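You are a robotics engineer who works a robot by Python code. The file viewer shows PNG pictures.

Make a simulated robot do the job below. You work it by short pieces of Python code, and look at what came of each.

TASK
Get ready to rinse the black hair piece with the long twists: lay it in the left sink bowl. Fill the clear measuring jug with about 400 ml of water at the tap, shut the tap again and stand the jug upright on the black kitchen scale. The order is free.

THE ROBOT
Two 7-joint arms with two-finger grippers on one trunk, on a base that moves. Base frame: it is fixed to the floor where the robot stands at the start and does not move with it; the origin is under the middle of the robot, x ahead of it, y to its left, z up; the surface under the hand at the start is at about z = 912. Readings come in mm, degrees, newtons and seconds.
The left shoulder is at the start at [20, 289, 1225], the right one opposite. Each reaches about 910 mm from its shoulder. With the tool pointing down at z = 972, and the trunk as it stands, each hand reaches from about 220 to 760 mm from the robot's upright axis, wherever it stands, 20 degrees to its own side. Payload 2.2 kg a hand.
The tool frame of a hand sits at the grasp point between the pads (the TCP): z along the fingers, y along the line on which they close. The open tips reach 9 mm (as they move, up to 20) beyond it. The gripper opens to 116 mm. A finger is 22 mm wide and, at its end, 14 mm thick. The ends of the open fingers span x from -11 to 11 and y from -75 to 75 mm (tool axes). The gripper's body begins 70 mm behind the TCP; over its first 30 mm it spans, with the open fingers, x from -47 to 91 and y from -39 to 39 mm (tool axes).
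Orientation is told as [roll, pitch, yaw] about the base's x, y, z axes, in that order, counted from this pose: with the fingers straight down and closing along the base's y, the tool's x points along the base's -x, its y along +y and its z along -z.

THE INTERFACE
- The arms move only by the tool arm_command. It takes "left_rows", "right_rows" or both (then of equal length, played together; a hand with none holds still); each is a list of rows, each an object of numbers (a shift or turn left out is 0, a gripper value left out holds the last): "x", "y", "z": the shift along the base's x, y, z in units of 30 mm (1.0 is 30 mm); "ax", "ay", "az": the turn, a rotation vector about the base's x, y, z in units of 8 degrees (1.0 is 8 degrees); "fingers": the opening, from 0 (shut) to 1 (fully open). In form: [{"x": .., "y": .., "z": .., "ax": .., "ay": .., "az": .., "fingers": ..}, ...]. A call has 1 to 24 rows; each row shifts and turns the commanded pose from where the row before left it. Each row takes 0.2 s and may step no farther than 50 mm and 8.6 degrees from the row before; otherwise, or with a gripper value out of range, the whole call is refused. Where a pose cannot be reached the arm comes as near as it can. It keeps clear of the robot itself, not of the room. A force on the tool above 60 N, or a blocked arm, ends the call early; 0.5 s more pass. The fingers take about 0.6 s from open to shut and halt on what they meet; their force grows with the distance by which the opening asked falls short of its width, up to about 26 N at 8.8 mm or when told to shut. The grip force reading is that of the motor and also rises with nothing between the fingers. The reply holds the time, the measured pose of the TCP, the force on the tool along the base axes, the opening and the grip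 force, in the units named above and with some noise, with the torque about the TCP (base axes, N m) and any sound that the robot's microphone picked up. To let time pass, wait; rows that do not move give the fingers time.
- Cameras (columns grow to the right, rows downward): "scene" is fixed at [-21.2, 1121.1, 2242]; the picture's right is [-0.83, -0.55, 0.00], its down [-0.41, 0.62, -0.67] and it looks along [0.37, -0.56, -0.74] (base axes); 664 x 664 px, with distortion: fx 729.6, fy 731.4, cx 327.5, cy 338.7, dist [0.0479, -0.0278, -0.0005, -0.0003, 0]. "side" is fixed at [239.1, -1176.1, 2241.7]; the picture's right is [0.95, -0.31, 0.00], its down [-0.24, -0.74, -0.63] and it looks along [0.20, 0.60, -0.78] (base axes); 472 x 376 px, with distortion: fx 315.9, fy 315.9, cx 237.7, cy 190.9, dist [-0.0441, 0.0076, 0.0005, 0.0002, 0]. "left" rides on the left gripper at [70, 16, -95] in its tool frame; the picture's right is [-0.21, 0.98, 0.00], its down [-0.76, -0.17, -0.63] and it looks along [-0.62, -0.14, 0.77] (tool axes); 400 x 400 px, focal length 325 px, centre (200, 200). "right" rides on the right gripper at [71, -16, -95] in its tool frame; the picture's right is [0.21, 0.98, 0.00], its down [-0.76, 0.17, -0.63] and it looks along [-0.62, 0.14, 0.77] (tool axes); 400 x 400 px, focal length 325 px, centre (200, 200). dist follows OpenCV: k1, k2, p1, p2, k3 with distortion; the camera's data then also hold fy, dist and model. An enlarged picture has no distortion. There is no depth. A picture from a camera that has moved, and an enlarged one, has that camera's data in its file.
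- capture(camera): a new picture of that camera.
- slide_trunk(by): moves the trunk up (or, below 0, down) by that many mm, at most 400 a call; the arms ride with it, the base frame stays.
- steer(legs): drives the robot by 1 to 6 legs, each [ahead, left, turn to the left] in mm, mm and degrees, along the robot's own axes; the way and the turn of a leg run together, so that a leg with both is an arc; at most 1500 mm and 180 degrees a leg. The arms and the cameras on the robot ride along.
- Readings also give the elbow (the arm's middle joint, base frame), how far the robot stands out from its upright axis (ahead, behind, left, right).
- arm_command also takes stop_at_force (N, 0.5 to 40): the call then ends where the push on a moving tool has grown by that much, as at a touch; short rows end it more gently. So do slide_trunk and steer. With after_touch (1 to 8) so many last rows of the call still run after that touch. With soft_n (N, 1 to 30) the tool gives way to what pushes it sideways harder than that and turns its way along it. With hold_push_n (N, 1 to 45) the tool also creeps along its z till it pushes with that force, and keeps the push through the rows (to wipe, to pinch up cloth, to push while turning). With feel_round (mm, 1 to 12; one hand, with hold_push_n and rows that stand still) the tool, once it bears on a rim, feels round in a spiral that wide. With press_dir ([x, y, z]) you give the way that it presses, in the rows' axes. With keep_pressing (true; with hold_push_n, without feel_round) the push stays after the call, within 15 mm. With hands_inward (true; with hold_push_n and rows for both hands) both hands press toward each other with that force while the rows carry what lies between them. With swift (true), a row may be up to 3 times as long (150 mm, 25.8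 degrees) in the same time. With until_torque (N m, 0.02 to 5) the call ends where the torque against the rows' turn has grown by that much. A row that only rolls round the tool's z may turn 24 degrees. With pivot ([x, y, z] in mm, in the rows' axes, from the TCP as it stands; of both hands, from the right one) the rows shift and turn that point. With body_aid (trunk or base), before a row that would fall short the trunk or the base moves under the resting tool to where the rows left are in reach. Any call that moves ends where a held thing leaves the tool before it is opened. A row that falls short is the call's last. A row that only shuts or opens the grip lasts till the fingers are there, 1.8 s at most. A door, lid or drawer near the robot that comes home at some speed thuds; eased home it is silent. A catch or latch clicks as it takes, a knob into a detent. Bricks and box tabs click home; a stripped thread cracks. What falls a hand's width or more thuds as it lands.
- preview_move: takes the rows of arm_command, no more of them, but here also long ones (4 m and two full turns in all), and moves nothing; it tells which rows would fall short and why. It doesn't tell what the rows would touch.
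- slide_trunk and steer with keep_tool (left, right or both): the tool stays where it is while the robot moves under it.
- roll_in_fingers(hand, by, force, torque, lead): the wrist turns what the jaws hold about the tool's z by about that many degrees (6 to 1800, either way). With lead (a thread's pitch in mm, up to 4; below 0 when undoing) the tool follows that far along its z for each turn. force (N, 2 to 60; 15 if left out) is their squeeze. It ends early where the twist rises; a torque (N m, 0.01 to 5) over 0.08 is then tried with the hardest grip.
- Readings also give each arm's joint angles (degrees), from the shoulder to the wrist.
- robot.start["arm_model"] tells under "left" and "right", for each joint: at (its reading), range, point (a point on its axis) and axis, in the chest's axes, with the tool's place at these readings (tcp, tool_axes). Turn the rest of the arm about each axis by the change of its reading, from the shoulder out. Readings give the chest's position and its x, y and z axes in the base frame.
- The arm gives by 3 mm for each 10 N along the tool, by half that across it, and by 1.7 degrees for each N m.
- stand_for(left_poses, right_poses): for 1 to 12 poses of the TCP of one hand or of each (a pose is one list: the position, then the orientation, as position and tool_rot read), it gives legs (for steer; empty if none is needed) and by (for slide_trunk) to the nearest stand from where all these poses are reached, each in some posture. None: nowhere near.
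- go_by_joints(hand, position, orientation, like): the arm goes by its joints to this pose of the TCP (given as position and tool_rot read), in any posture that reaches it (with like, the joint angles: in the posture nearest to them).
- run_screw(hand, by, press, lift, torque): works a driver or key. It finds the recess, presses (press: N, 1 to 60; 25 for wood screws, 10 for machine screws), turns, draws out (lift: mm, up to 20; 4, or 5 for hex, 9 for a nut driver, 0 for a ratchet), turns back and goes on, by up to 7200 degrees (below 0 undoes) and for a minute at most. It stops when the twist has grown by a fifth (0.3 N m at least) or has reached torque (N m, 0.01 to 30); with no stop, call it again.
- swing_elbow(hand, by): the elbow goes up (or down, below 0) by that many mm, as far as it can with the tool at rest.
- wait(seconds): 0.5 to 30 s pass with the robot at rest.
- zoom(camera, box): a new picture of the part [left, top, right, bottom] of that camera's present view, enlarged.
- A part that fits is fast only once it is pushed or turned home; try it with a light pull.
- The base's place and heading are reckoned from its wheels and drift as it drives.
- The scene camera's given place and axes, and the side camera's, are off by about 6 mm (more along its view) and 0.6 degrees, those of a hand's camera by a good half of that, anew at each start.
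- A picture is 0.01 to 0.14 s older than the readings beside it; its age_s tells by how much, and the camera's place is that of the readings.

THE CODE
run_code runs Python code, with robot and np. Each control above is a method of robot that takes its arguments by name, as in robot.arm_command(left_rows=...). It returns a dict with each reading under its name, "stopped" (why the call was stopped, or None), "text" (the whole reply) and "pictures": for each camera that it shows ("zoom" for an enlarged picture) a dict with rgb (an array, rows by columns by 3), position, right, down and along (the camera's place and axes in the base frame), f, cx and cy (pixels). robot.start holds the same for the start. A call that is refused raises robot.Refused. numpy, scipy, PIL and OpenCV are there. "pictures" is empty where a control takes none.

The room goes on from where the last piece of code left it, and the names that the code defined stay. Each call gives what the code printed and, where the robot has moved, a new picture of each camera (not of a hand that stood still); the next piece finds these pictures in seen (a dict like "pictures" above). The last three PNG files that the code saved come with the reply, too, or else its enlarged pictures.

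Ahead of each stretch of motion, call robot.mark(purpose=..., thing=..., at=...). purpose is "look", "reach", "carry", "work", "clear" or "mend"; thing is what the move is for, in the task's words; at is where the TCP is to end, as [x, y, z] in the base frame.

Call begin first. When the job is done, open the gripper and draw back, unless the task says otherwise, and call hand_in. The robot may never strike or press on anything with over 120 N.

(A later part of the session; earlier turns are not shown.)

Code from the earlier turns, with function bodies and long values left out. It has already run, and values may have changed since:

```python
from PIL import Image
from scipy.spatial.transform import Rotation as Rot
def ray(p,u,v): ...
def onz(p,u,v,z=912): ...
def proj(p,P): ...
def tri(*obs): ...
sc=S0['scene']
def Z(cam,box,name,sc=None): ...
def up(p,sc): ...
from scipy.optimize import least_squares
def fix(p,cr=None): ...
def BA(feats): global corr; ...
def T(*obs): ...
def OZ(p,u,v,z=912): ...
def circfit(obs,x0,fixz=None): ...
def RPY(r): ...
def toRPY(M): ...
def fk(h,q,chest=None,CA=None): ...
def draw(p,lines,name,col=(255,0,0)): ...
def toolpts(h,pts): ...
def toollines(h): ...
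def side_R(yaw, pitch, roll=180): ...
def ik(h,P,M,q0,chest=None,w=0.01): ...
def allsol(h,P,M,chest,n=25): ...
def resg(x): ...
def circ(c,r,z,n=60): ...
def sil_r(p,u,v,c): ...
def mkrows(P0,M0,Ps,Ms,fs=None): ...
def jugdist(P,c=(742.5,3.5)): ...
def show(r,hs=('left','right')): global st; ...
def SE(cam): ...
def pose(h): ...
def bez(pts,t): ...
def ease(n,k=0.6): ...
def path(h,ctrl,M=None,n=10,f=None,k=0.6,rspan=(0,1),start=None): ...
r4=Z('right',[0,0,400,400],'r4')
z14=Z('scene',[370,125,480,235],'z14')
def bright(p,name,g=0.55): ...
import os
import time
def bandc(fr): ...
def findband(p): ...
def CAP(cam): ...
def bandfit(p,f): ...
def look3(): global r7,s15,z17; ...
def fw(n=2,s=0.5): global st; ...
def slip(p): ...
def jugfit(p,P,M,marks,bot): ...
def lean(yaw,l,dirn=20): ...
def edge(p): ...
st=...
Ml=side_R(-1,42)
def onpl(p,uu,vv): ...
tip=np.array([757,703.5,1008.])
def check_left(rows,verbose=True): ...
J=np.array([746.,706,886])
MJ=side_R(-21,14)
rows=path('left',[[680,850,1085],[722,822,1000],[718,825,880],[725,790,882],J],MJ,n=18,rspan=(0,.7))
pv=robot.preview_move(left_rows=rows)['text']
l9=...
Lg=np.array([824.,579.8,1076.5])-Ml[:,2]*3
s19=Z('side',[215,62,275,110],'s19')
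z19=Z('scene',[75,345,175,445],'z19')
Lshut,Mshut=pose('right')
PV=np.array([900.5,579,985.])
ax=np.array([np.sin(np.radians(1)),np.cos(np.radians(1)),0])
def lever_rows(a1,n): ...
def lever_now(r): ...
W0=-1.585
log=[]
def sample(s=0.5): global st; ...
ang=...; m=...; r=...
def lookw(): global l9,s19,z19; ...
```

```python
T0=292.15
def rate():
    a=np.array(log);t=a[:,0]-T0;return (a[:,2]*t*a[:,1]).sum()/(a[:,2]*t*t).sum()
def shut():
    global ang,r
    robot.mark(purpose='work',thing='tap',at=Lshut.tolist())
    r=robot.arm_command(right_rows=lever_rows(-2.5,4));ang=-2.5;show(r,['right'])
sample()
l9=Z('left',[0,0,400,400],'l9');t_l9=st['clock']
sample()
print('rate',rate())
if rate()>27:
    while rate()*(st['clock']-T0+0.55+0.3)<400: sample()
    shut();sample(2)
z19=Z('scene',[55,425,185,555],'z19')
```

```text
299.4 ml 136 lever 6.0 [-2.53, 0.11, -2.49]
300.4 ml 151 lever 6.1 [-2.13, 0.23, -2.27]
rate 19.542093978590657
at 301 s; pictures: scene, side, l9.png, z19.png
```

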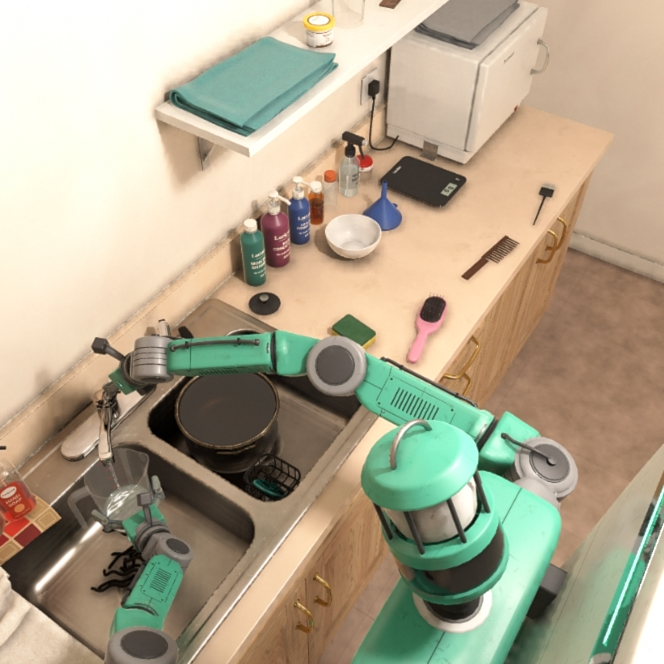

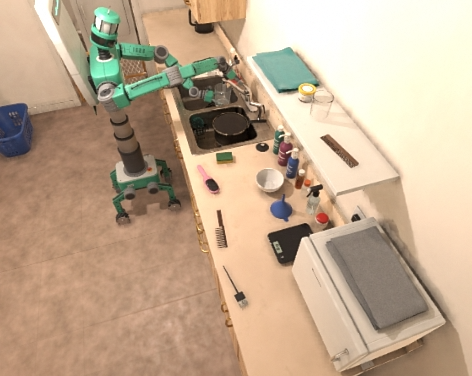

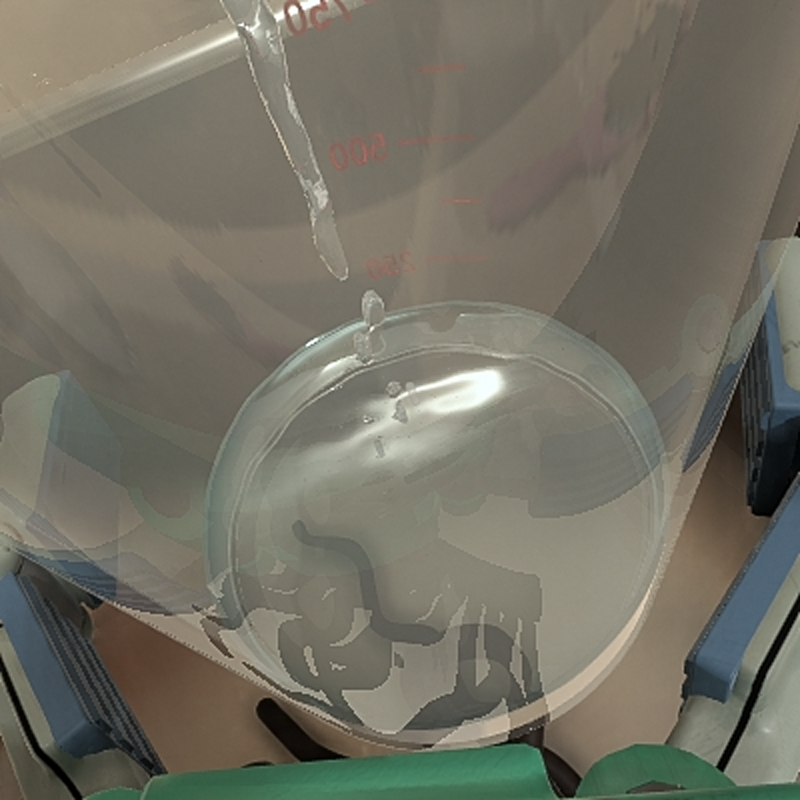

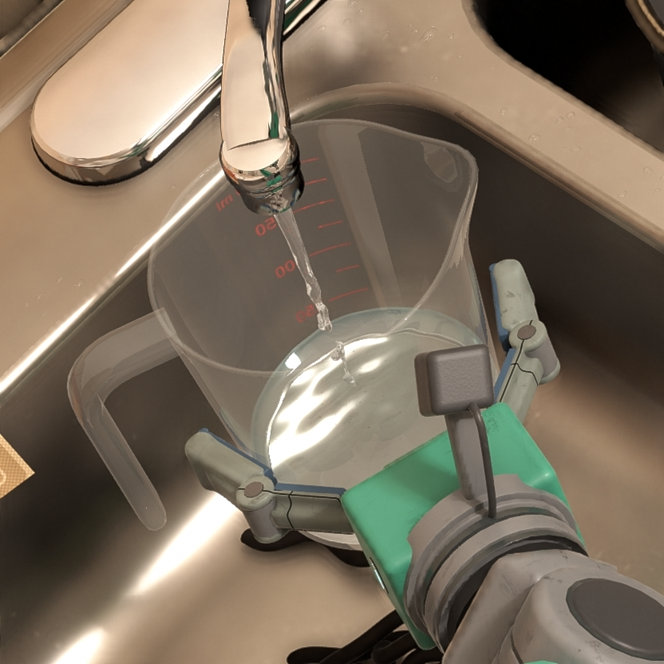

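```python
n0=len(log)
def level(t):
    a=np.array(log[n0:]);return float(np.average(a[:,1]+rate()*(t-a[:,0]),weights=a[:,2]))
while True:
    sample()
    rem=(400-level(st['clock']+0.7))/rate()
    if rem<0.6 or st['clock']>316: break
if rem>0.05: time.sleep(min(rem,0.6))
shut()
print('rate',rate(),rem)
sample(1);sample(4)
lookw()
```

```text
305.0 ml 217 lever 6.4 [-1.79, -0.13, -1.98]
305.6 ml 229 lever 6.4 [-1.62, 0.1, -2.16]
306.2 ml 220 lever 6.4 [-2.18, 0.17, -1.91]
306.8 ml 238 lever 6.4 [-1.7, 0.44, -1.84]
307.4 ml 249 lever 6.4 [-1.83, 0.17, -1.65]
308.0 ml 260 lever 6.4 [-1.73, 0.09, -1.76]
308.6 ml 312 lever 6.4 [-1.93, -0.11, -2.01]
309.2 ml 304 lever 6.4 [-1.9, -0.61, -1.86]
309.8 ml 315 lever 6.4 [-1.95, 0.39, -1.71]
310.4 ml 308 lever 6.4 [-1.92, 0.27, -1.74]
311.0 ml 340 lever 6.5 [-1.56, 0.19, -1.53]
311.6 ml 307 lever 6.5 [-2.02, 0.34, -1.31]
312.2 ml 313 lever 6.5 [-1.39, -0.05, -1.51]
312.8 ml 327 lever 6.5 [-1.64, 0.0, -0.84]
313.4 ml 389 lever 6.5 [-2.06, -0.17, -1.42]
314.0 ml 361 lever 6.5 [-1.89, 0.1, -0.85]
314.6 ml 358 lever 6.5 [-1.7, 0.35, -0.87]
t 316.1 stopped None base [7.6, 710.8, 0.1] chest [16.1, 710.7, 1224.8]
right [824.6, 579.9, 1077.6] [-0.3, 50.6, 178.5] F [10.1, 1.2, 2.7] T [0.14, 0.03, 0.04] w 21.2 26.1 q [108.5, 4.0, 44.1, 55.8, -99.5, -35.2, -107.9] el [379.9, 417.3, 1321.4]
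{"right joints allow a turn about the tool's z of": [290.0, -60.0]}
rate 17.101509282175506 0.2713490121946654
317.3 ml 401 lever -0.4 [12.19, 0.93, 3.3]
321.4 ml 417 lever -0.4 [11.85, 0.97, 3.06]
at 322 s; pictures: scene, right, side, l9.png, z19.png, s19.png
```

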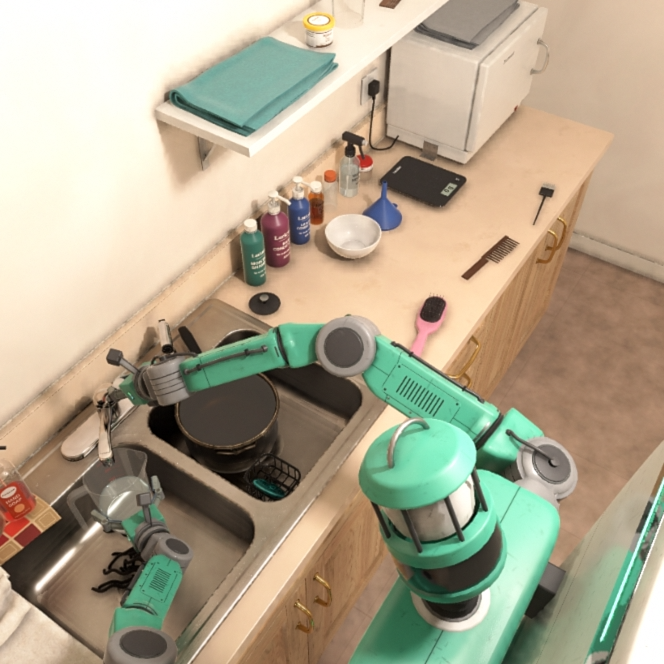

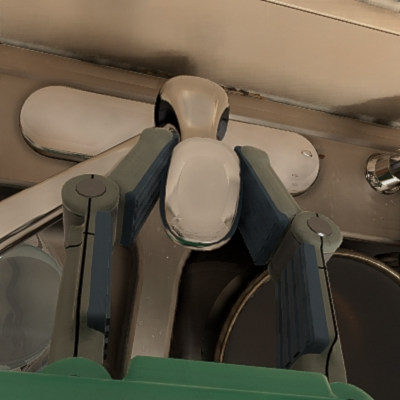

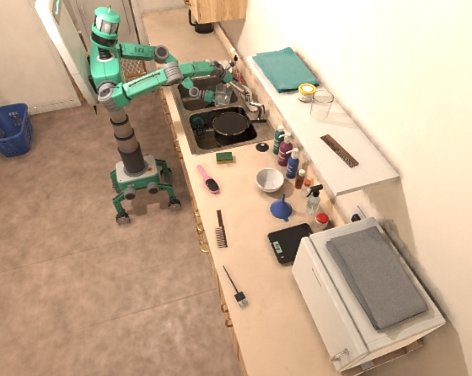

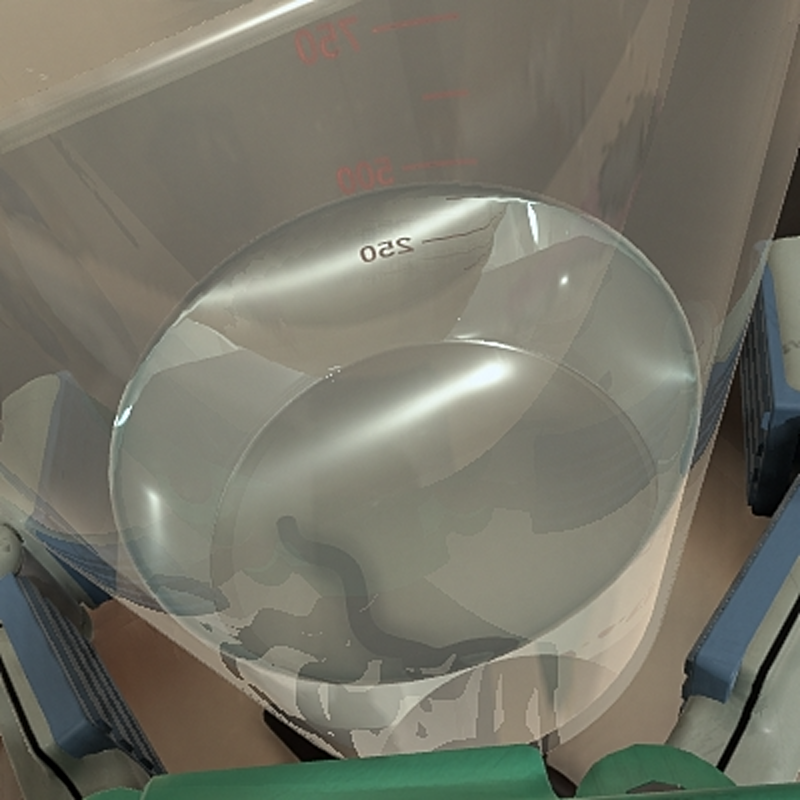

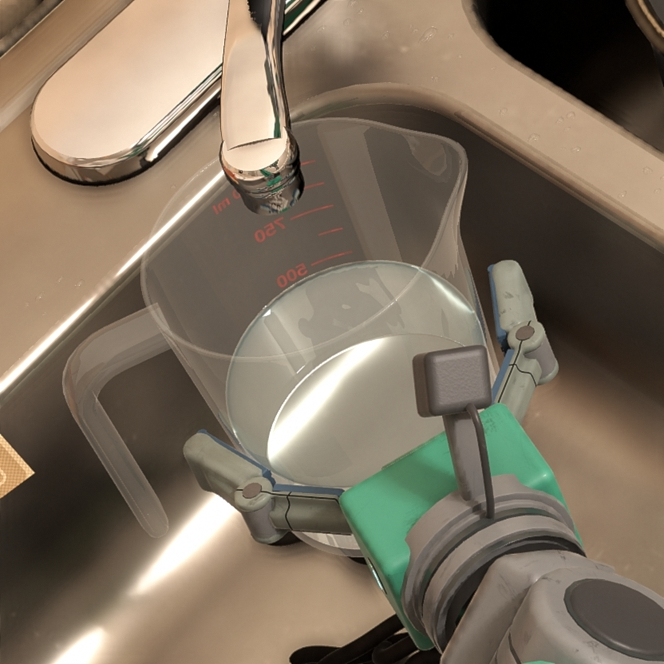

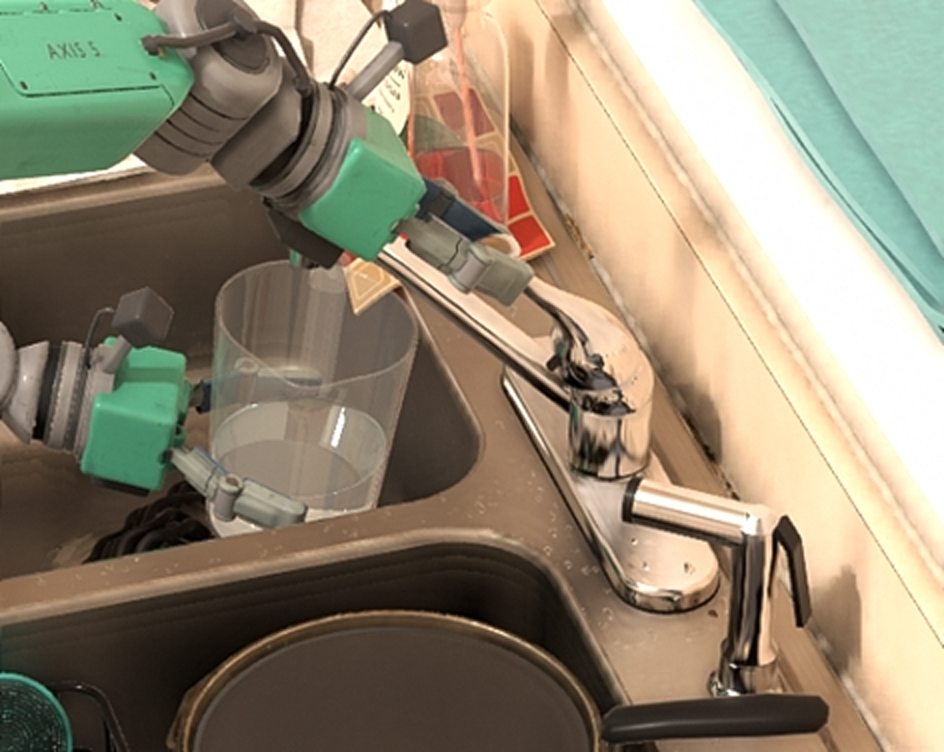

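```python
la=Z('left',[0,0,400,400],'la')
P,M=pose('right')
RT=np.array([540,510,1210.])
robot.mark(purpose='clear',thing='tap',at=RT.tolist())
r=robot.arm_command(right_rows=[{'fingers':0.55}]);st=r
rows=path('right',[P-M[:,2]*110,[660,560,1200],RT],side_R(0,55),n=12,rspan=(.3,1))
for a_ in rows[6:]: a_['fingers']=1.0
r=robot.arm_command(right_rows=rows);show(r)
lb=Z('left',[0,0,400,400],'lb')
z19=Z('scene',[55,365,245,555],'z19');s19=Z('side',[198,62,276,124],'s19')
Image.fromarray(np.hstack([la['rgb'],lb['rgb']])).save('lab.png');os.remove('la.png');os.remove('lb.png')
```

```text
t 330.9 stopped None base [7.4, 710.8, 0.1] chest [14.4, 709.3, 1226.2]
left [745.6, 703.7, 885.1] [-0.7, 75.8, 158.4] F [0.3, -0.5, -5.5] T [-0.02, 0.03, 0.01] w 112.0 24.8 q [80.7, 0.9, 49.3, 59.5, -14.6, 41.0, 135.7] el [384.7, 981.2, 1146.9]
right [539.2, 511.1, 1211.6] [-0.1, 35.3, -180.0] F [-0.2, 0.7, 0.2] T [-0.01, -0.01, -0.03] w 113.9 0.0 q [147.5, 30.4, 46.0, 115.6, -84.8, -53.3, -104.0] el [219.6, 257.8, 1490.8]
{"right joints allow a turn about the tool's z of": [360.0, -60.0]}
at 332 s; pictures: scene, right, side, z19.png, s19.png, lab.png
```

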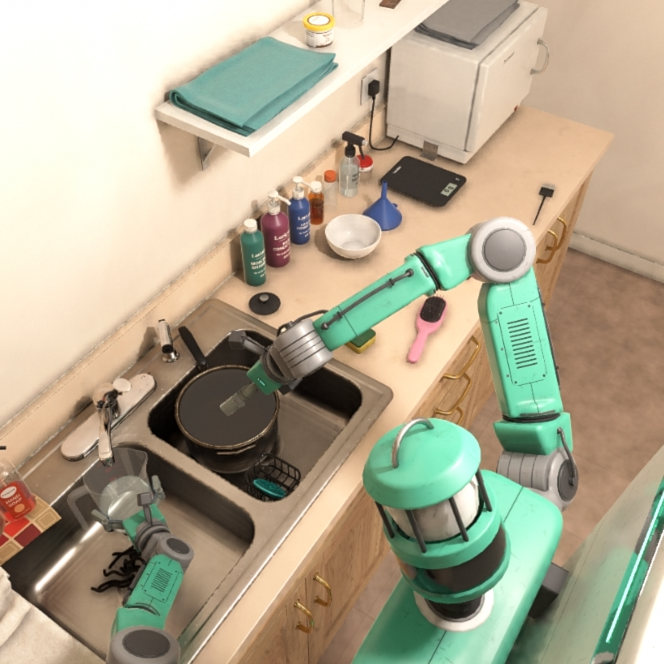

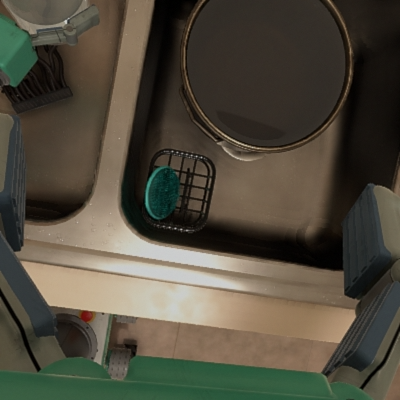

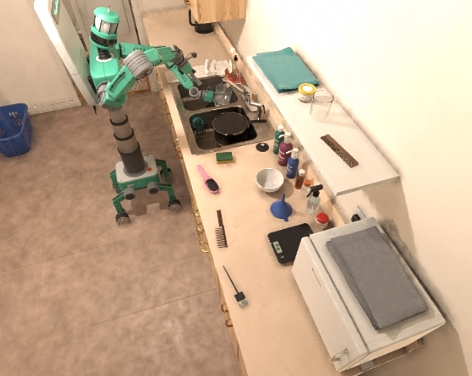

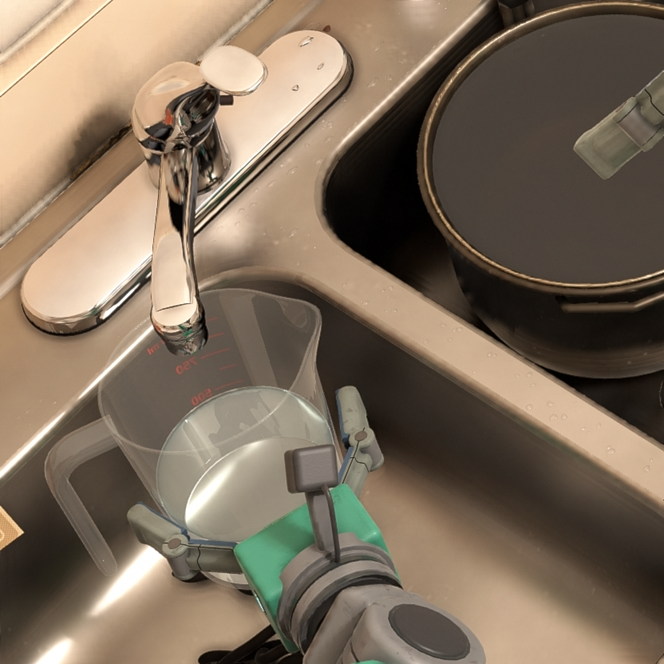

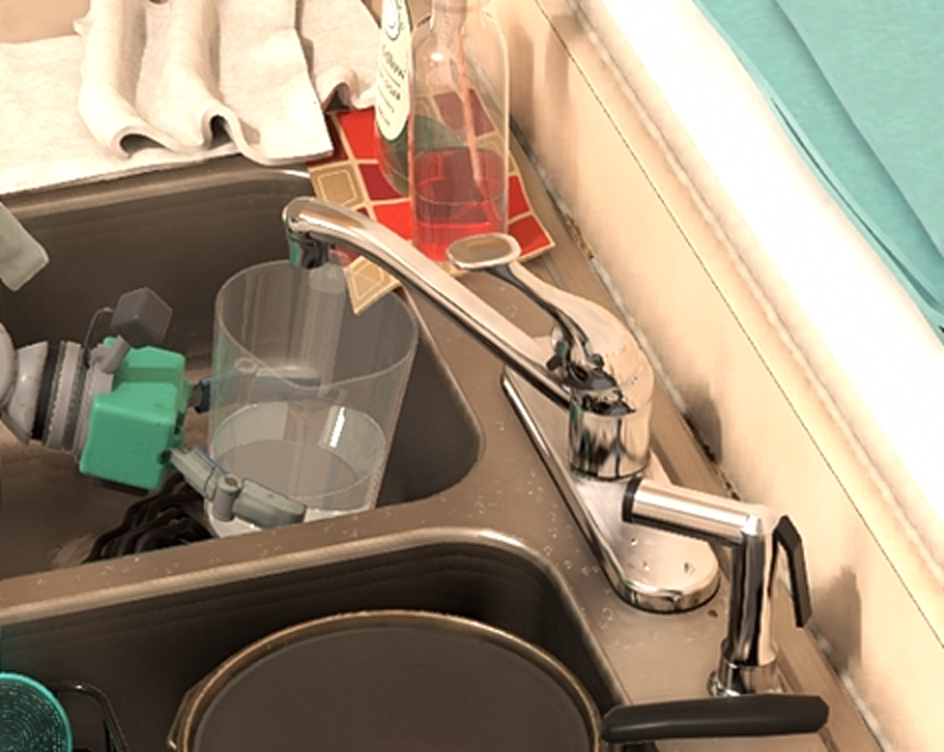

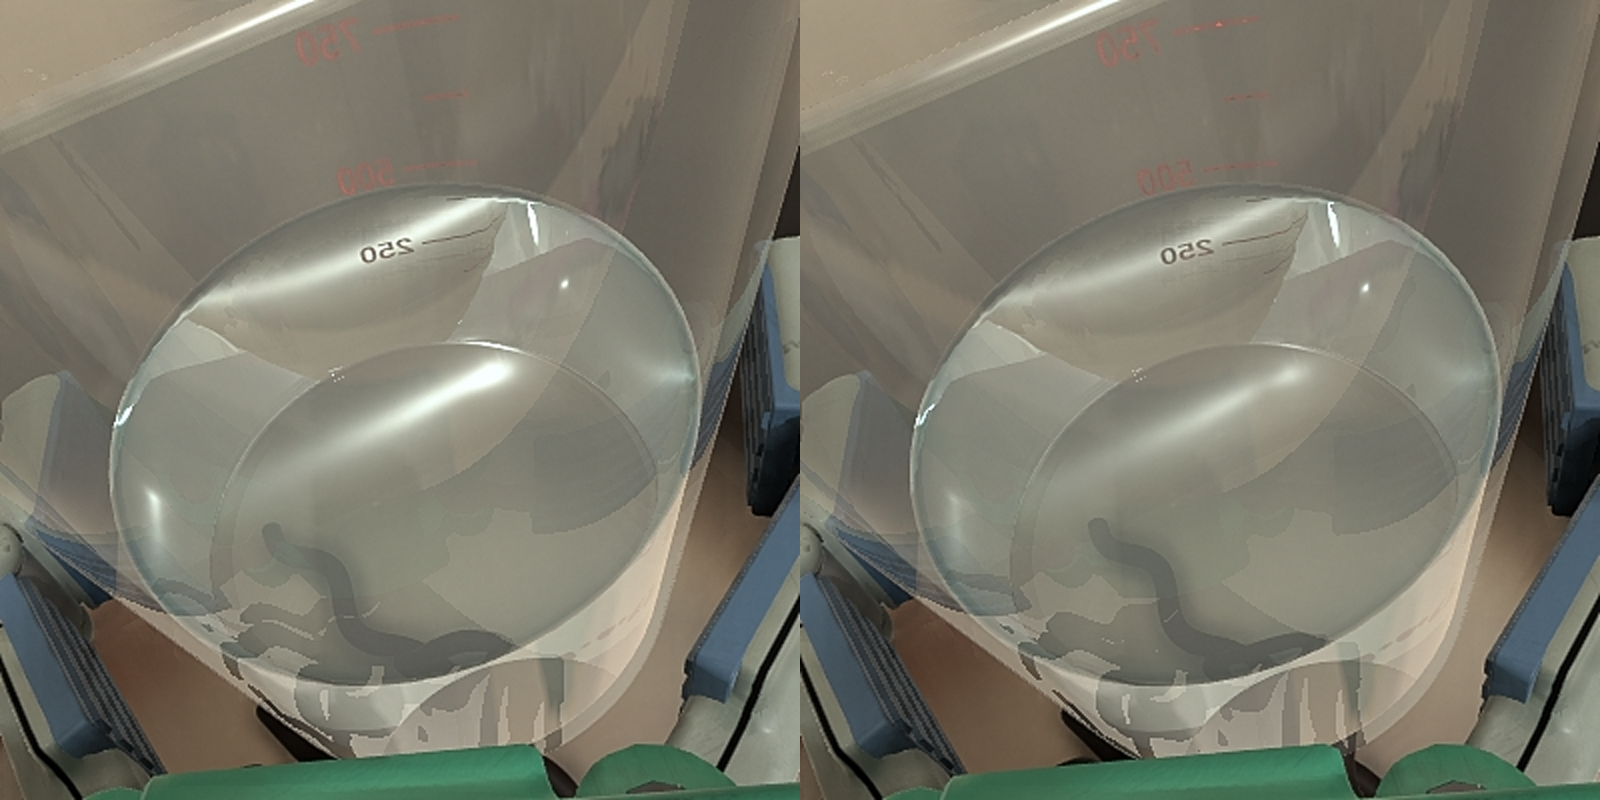

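```python
print('lever now',T((z19,233,68),(s19,483,248)),'right wall',OZ(r4,100,365,0),OZ(sc,590,250,0))
C3=np.array([645,775,1065.])
rows=path('left',[[722,795,880],[712,835,875],[715,835,1010],[690,810,1062],C3],side_R(-20,14),n=20,rspan=(0.3,1))
m=check_left(rows,False);pv=robot.preview_move(left_rows=rows)['text'];print(m,pv)
if m[0]>68 and m[1]>12 and pv.startswith('every'):
    robot.mark(purpose='carry',thing='clear measuring jug',at=[750,-551,984])
    r=robot.arm_command(left_rows=rows);show(r,['left'])
    if not r['stopped'] and r['left_grip_width']>108:
        r=robot.steer(legs=[[-8,-1215,0]]);show(r)
    la=Z('left',[0,0,400,400],'la');z20=Z('scene',[350,90,510,250],'z20');s20=Z('side',[215,175,335,271],'s20')
```

```text
lever now (array([ 826.4,  583.3, 1081.7]), [0.3, 0.3]) right wall [  -48.  -1709.9     0. ] [  367.7 -1677.      0. ]
[79.3 15.3] every row is in reach
t 340.2 stopped None base [7.4, 710.8, 0.1] chest [12.7, 708.4, 1225.1]
left [645.4, 776.2, 1066.9] [0.5, 76.0, 160.3] F [-0.6, 0.3, -6.7] T [0.0, 0.04, 0.02] w 111.6 24.4 q [110.0, 19.7, 47.1, 108.1, -0.3, 56.2, 128.0] el [365.2, 1099.6, 1326.8]
{"left joints allow a turn about the tool's z of": [110.0, -140.0]}
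t 346.5 stopped None base [-13.4, -481.0, -1.2] chest [-9.4, -481.1, 1226.7]
left [625.3, -425.4, 1065.5] [1.0, 75.9, 160.0] F [-0.1, 0.1, -5.8] T [0.01, 0.03, 0.0] w 111.6 24.1 q [110.0, 19.8, 47.1, 108.2, 0.2, 56.6, 128.0] el [351.4, -96.1, 1326.1]
right [514.7, -688.0, 1210.6] [0.1, 35.1, 179.0] F [-0.2, -0.4, 0.3] T [-0.01, -0.01, 0.0] w 113.9 0.0 q [147.6, 30.2, 46.1, 115.6, -84.6, -53.3, -104.1] el [190.5, -937.2, 1489.8]
at 347 s; pictures: scene, right, left, side, la.png, z20.png, s20.png
```

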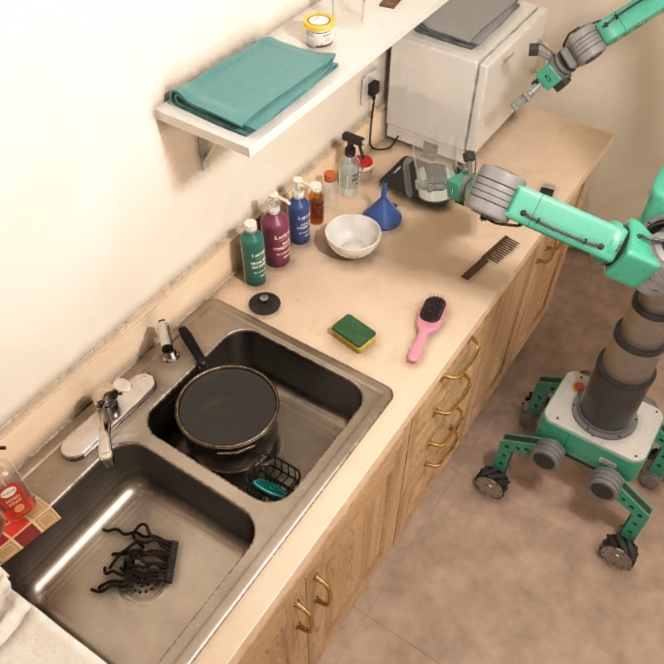

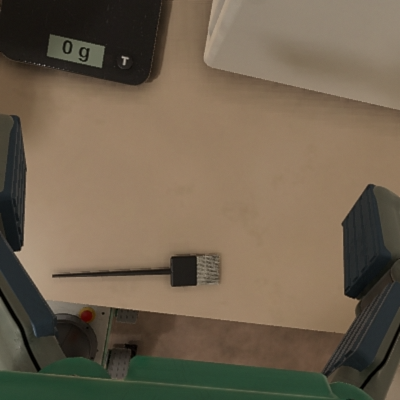

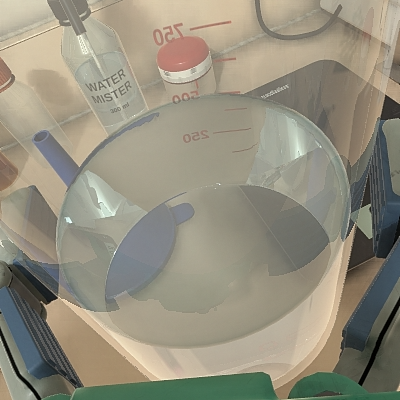

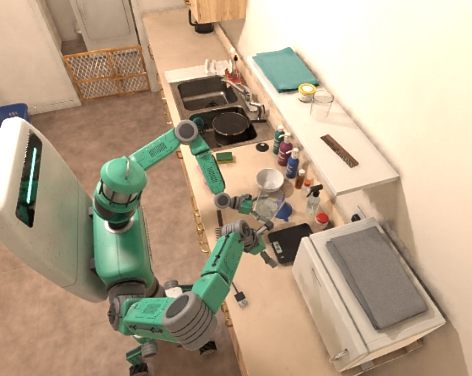

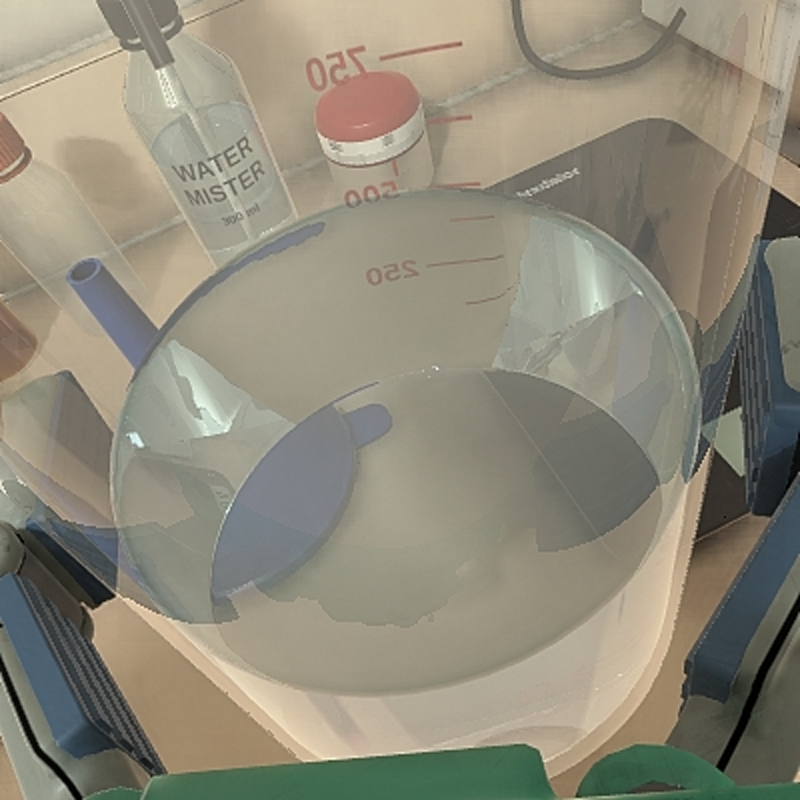

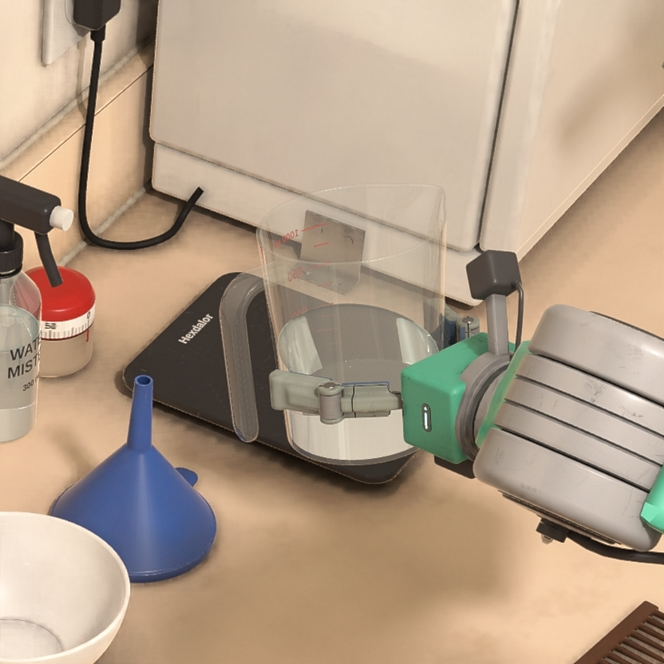

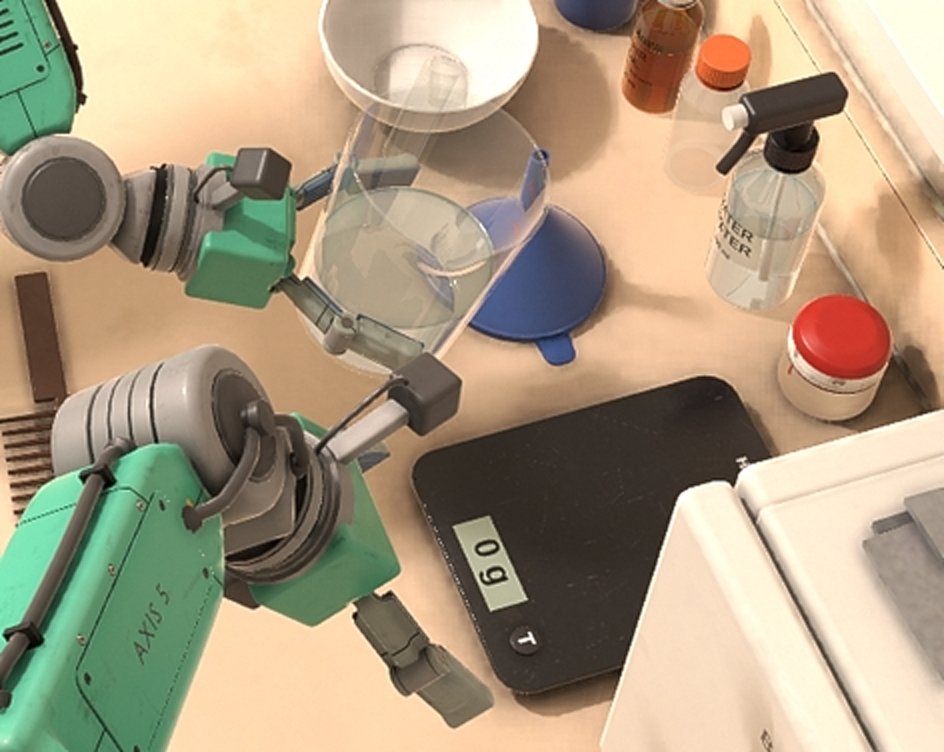

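```python
rp=SE('right')
d1=OZ(rp,124.5,61.5,932.4)-[645.9,-605.3,932.4];d2=OZ(rp,50,34,930)-[658.8,-522.2,930];d3=OZ(la,84,270,1036.7)-[754,-347.5,1036.7]
print('drift',d1,d2,d3)
drift=(d1+d2)/2
print('scale corners',[OZ(z14,*q,930) for q in [(215,180),(590,320),(440,500),(52,335)]])
P,M=pose('left')
rimo=[(z20,*q) for q in [(257,228),(290,197),(350,185),(300,256),(360,261),(410,248)]]+[(s20,*q) for q in [(355,130),(440,80),(520,115),(550,185),(520,245),(352,200),(385,245)]]
boto=[(z20,*q) for q in [(290,445),(320,461),(365,465),(400,457)]]+[(s20,*q) for q in [(302,290),(325,352),(380,372)]]
def jres(x):
    Rj=Rot.from_rotvec(np.radians([x[3],x[4],0])).as_matrix();o=P+x[:3];r=[]
    for (h,rad),uv in zip([(67.3,54.7),(81.4,55.7),(95,56.7)],[(481,185),(472,117),(462,44)]):
        a=np.radians(x[5]);r+=list((proj(fix(la),o+Rj@[rad*np.cos(a),rad*np.sin(a),h])[0]-uv)/3)
    for obs,h,rad in ((rimo,145,59.5),(boto,0,51)):
        for p,u,v in obs:
            oo,d=ray(fix(p),u,v);oo=Rj.T@(oo+x[6:9]-o);d=Rj.T@d;X=oo+d*(h-oo[2])/d[2];r.append((np.hypot(*X[:2])-rad)/2)
    return r+list((x[6:9]-drift)/3)
s=least_squares(jres,[-8,4,-52,4,13,-46,*drift]);print(s.x,np.round(s.fun,1))
Rj=Rot.from_rotvec(np.radians([s.x[3],s.x[4],0])).as_matrix();ob=s.x[:3]
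Mup=Rj.T@M;print('upright hand: z',Mup[:,2]*10,'y',Mup[:,1]*10,'base offset',Rj.T@ob)
for nm,pt in dict(box1=[-47,0,-78],box2=[-47,0,-140],body=[-26,0,-73],flange=[-40,0,-130],wrist=[-48,0,-208]).items(): print(nm,(Mup@pt-Rj.T@ob))
lb=Z('left',[0,0,400,400],'lb')
```

```text
drift [ -8.4 -11.4   0. ] [-7.3 -9.5  0. ] [-5.7 -9.7  0. ]
scale corners [array([ 838.6, -633.7,  930. ]), array([ 623.9, -631.1,  930. ]), array([ 620.4, -462.4,  930. ]), array([ 841.1, -473.2,  930. ])]
[ -9.3   9.1 -53.6   6.2   9.8 -44.3  -9.9  -9.5  -1. ] [-1.5 -0.6 -0.1  0.1  1.4  0.3  1.5 -0.4 -1.1  1.2  0.9 -2.2 -1.4  1.7  2.2 -0.  -0.1  1.9  4.2 -2.2 -1.   0.  -0.5 -1.   0.6 -1.6 -0.7  0.3 -0.3]
upright hand: z [ 9.3 -3.6 -0.5] y [-3.6 -9.3  0.4] base offset [ -0.    3.2 -55.1]
box1 [-75.4  24.1  11.9]
box2 [-133.1   46.6   14.9]
body [-69.5  22.8  32.6]
flange [-123.3   43.2   21.4]
wrist [-196.4   71.4   17.1]
at 351 s; pictures: lb.png
```

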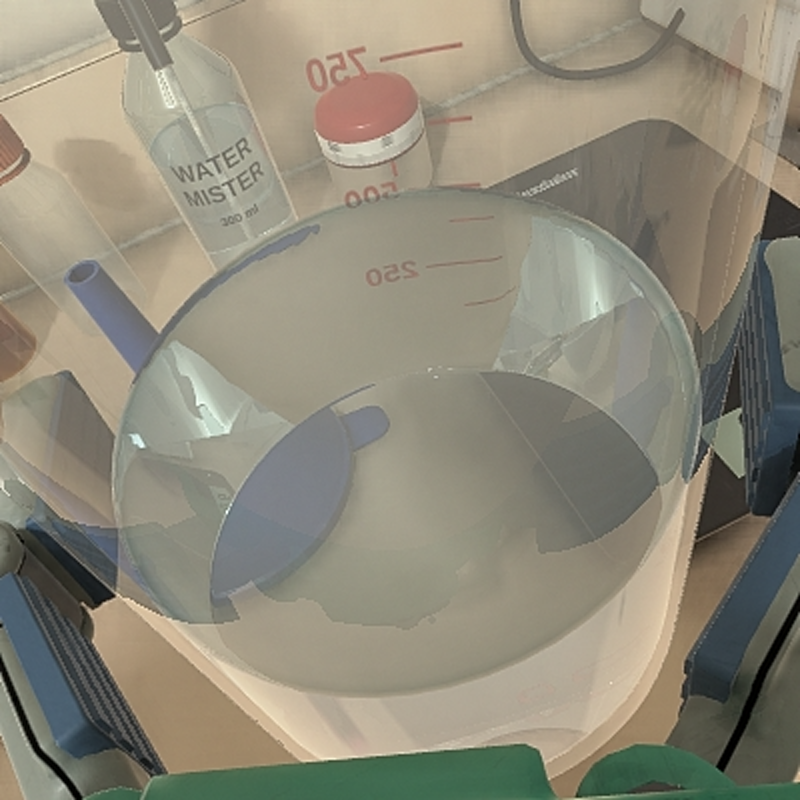

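```python
SP=np.array([740,-563,985.]);MS=side_R(-21,5,181)
print(MS[:,1]*10)
rows=path('left',[[655,-530,1062],[735,-562,1050],SP+[0,0,18]],MS,n=12,k=0.8)
pv=robot.preview_move(left_rows=rows+[{'z':-0.8}])['text'];print(pv)
if pv.startswith('every'):
    robot.mark(purpose='carry',thing='clear measuring jug',at=SP.tolist())
    r=robot.arm_command(left_rows=rows);show(r,['left'])
    la=Z('left',[0,0,400,400],'la');z20=Z('scene',[360,95,500,235],'z20');s20=Z('side',[235,190,335,270],'s20')
```

```text
[-3.6 -9.3 -0.2]
every row is in reach
t 358.5 stopped None base [-13.3, -481.2, -1.2] chest [-7.1, -481.6, 1222.8]
left [737.9, -564.5, 1004.0] [-11.6, 84.9, 147.2] F [0.6, 0.2, -5.5] T [-0.05, 0.0, -0.01] w 111.6 23.6 q [89.9, -5.2, 50.1, 60.2, -8.0, 46.2, 133.1] el [370.4, -253.9, 1203.7]
{"left joints allow a turn about the tool's z of": [90.0, -130.0]}
at 359 s; pictures: scene, left, side, la.png, z20.png, s20.png
```

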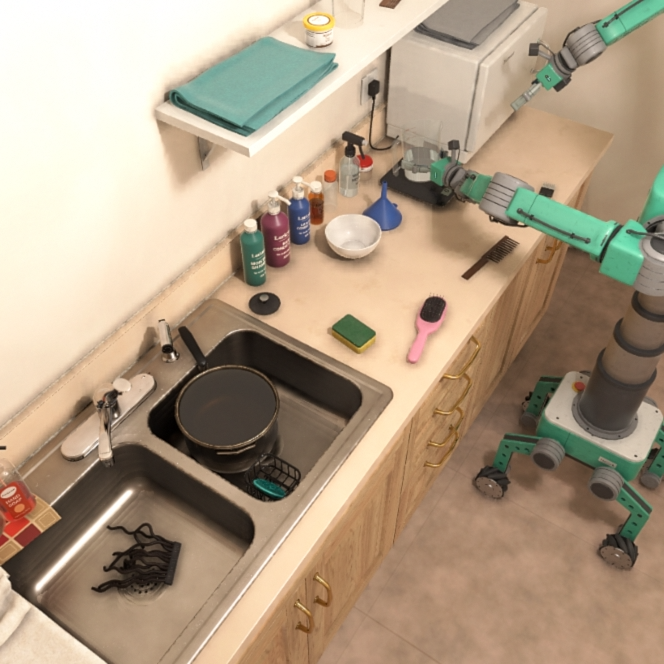

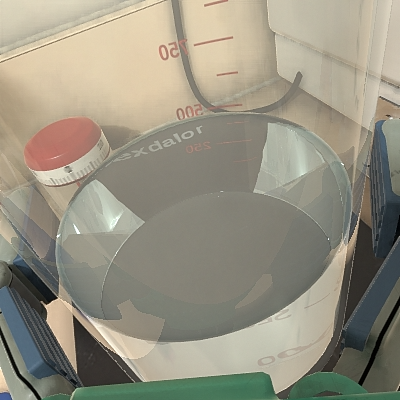

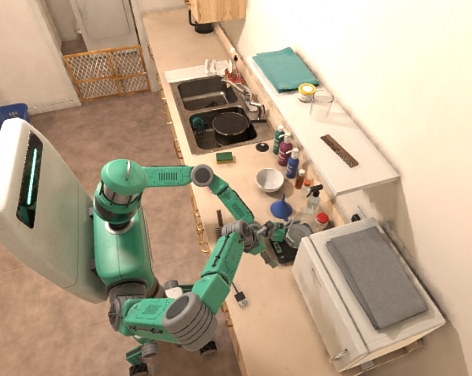

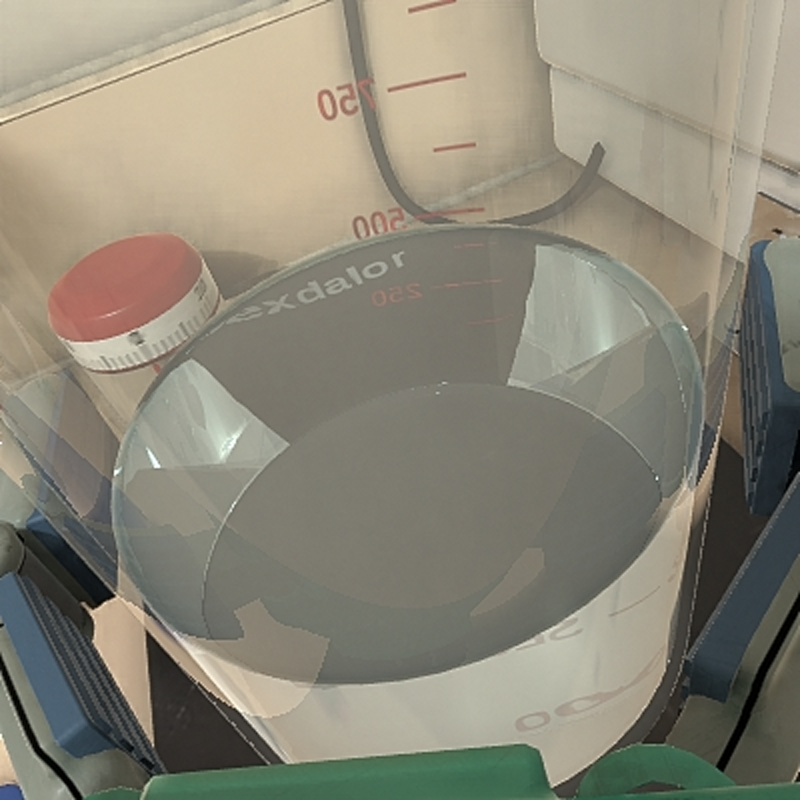

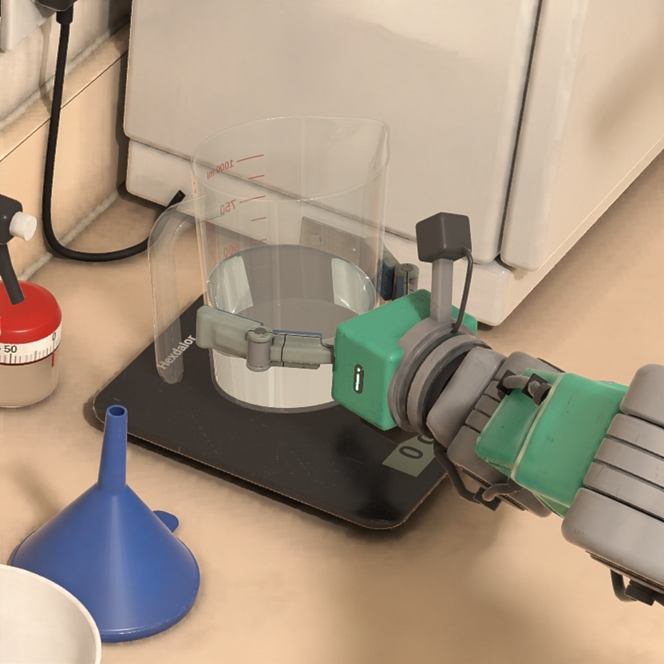

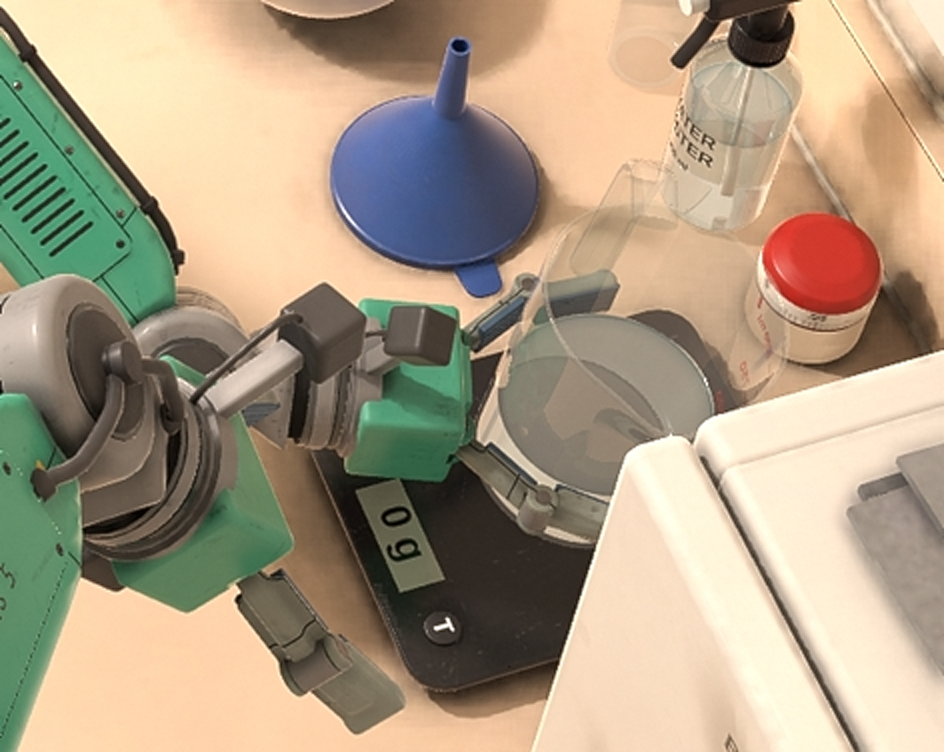

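```python
bk=-np.array([np.cos(np.radians(-21)),np.sin(np.radians(-21))])
rows=[{'z':-4/30}]*3+[{'z':-1.5/30,'x':bk[0]*1.0/30,'y':bk[1]*1.0/30}]*5+[{'z':-1/30}]*3
r=robot.arm_command(left_rows=rows,stop_at_force=8);show(r,['left'])
r=robot.wait(seconds=0.5);st=r;print(r['left_mean force'],r['left_position'])
la=Z('left',[0,0,400,400],'la');z20=Z('scene',[360,95,500,235],'z20');s20=Z('side',[235,190,335,270],'s20')
```

```text
t 365.7 stopped None base [-13.3, -481.2, -1.2] chest [-8.1, -480.9, 1222.6]
left [734.2, -561.6, 982.3] [-10.0, 85.2, 148.9] F [-2.0, 1.1, -0.7] T [-0.24, -0.04, -0.04] w 111.3 23.3 q [87.4, -5.3, 49.8, 58.9, -10.8, 46.8, 134.8] el [370.9, -258.7, 1188.2]
{"left joints allow a turn about the tool's z of": [330.0, -120.0]}
[-1.41, 0.14, -0.4] [734.1, -561.5, 982.1]
at 367 s; pictures: scene, left, side, la.png, z20.png, s20.png
```

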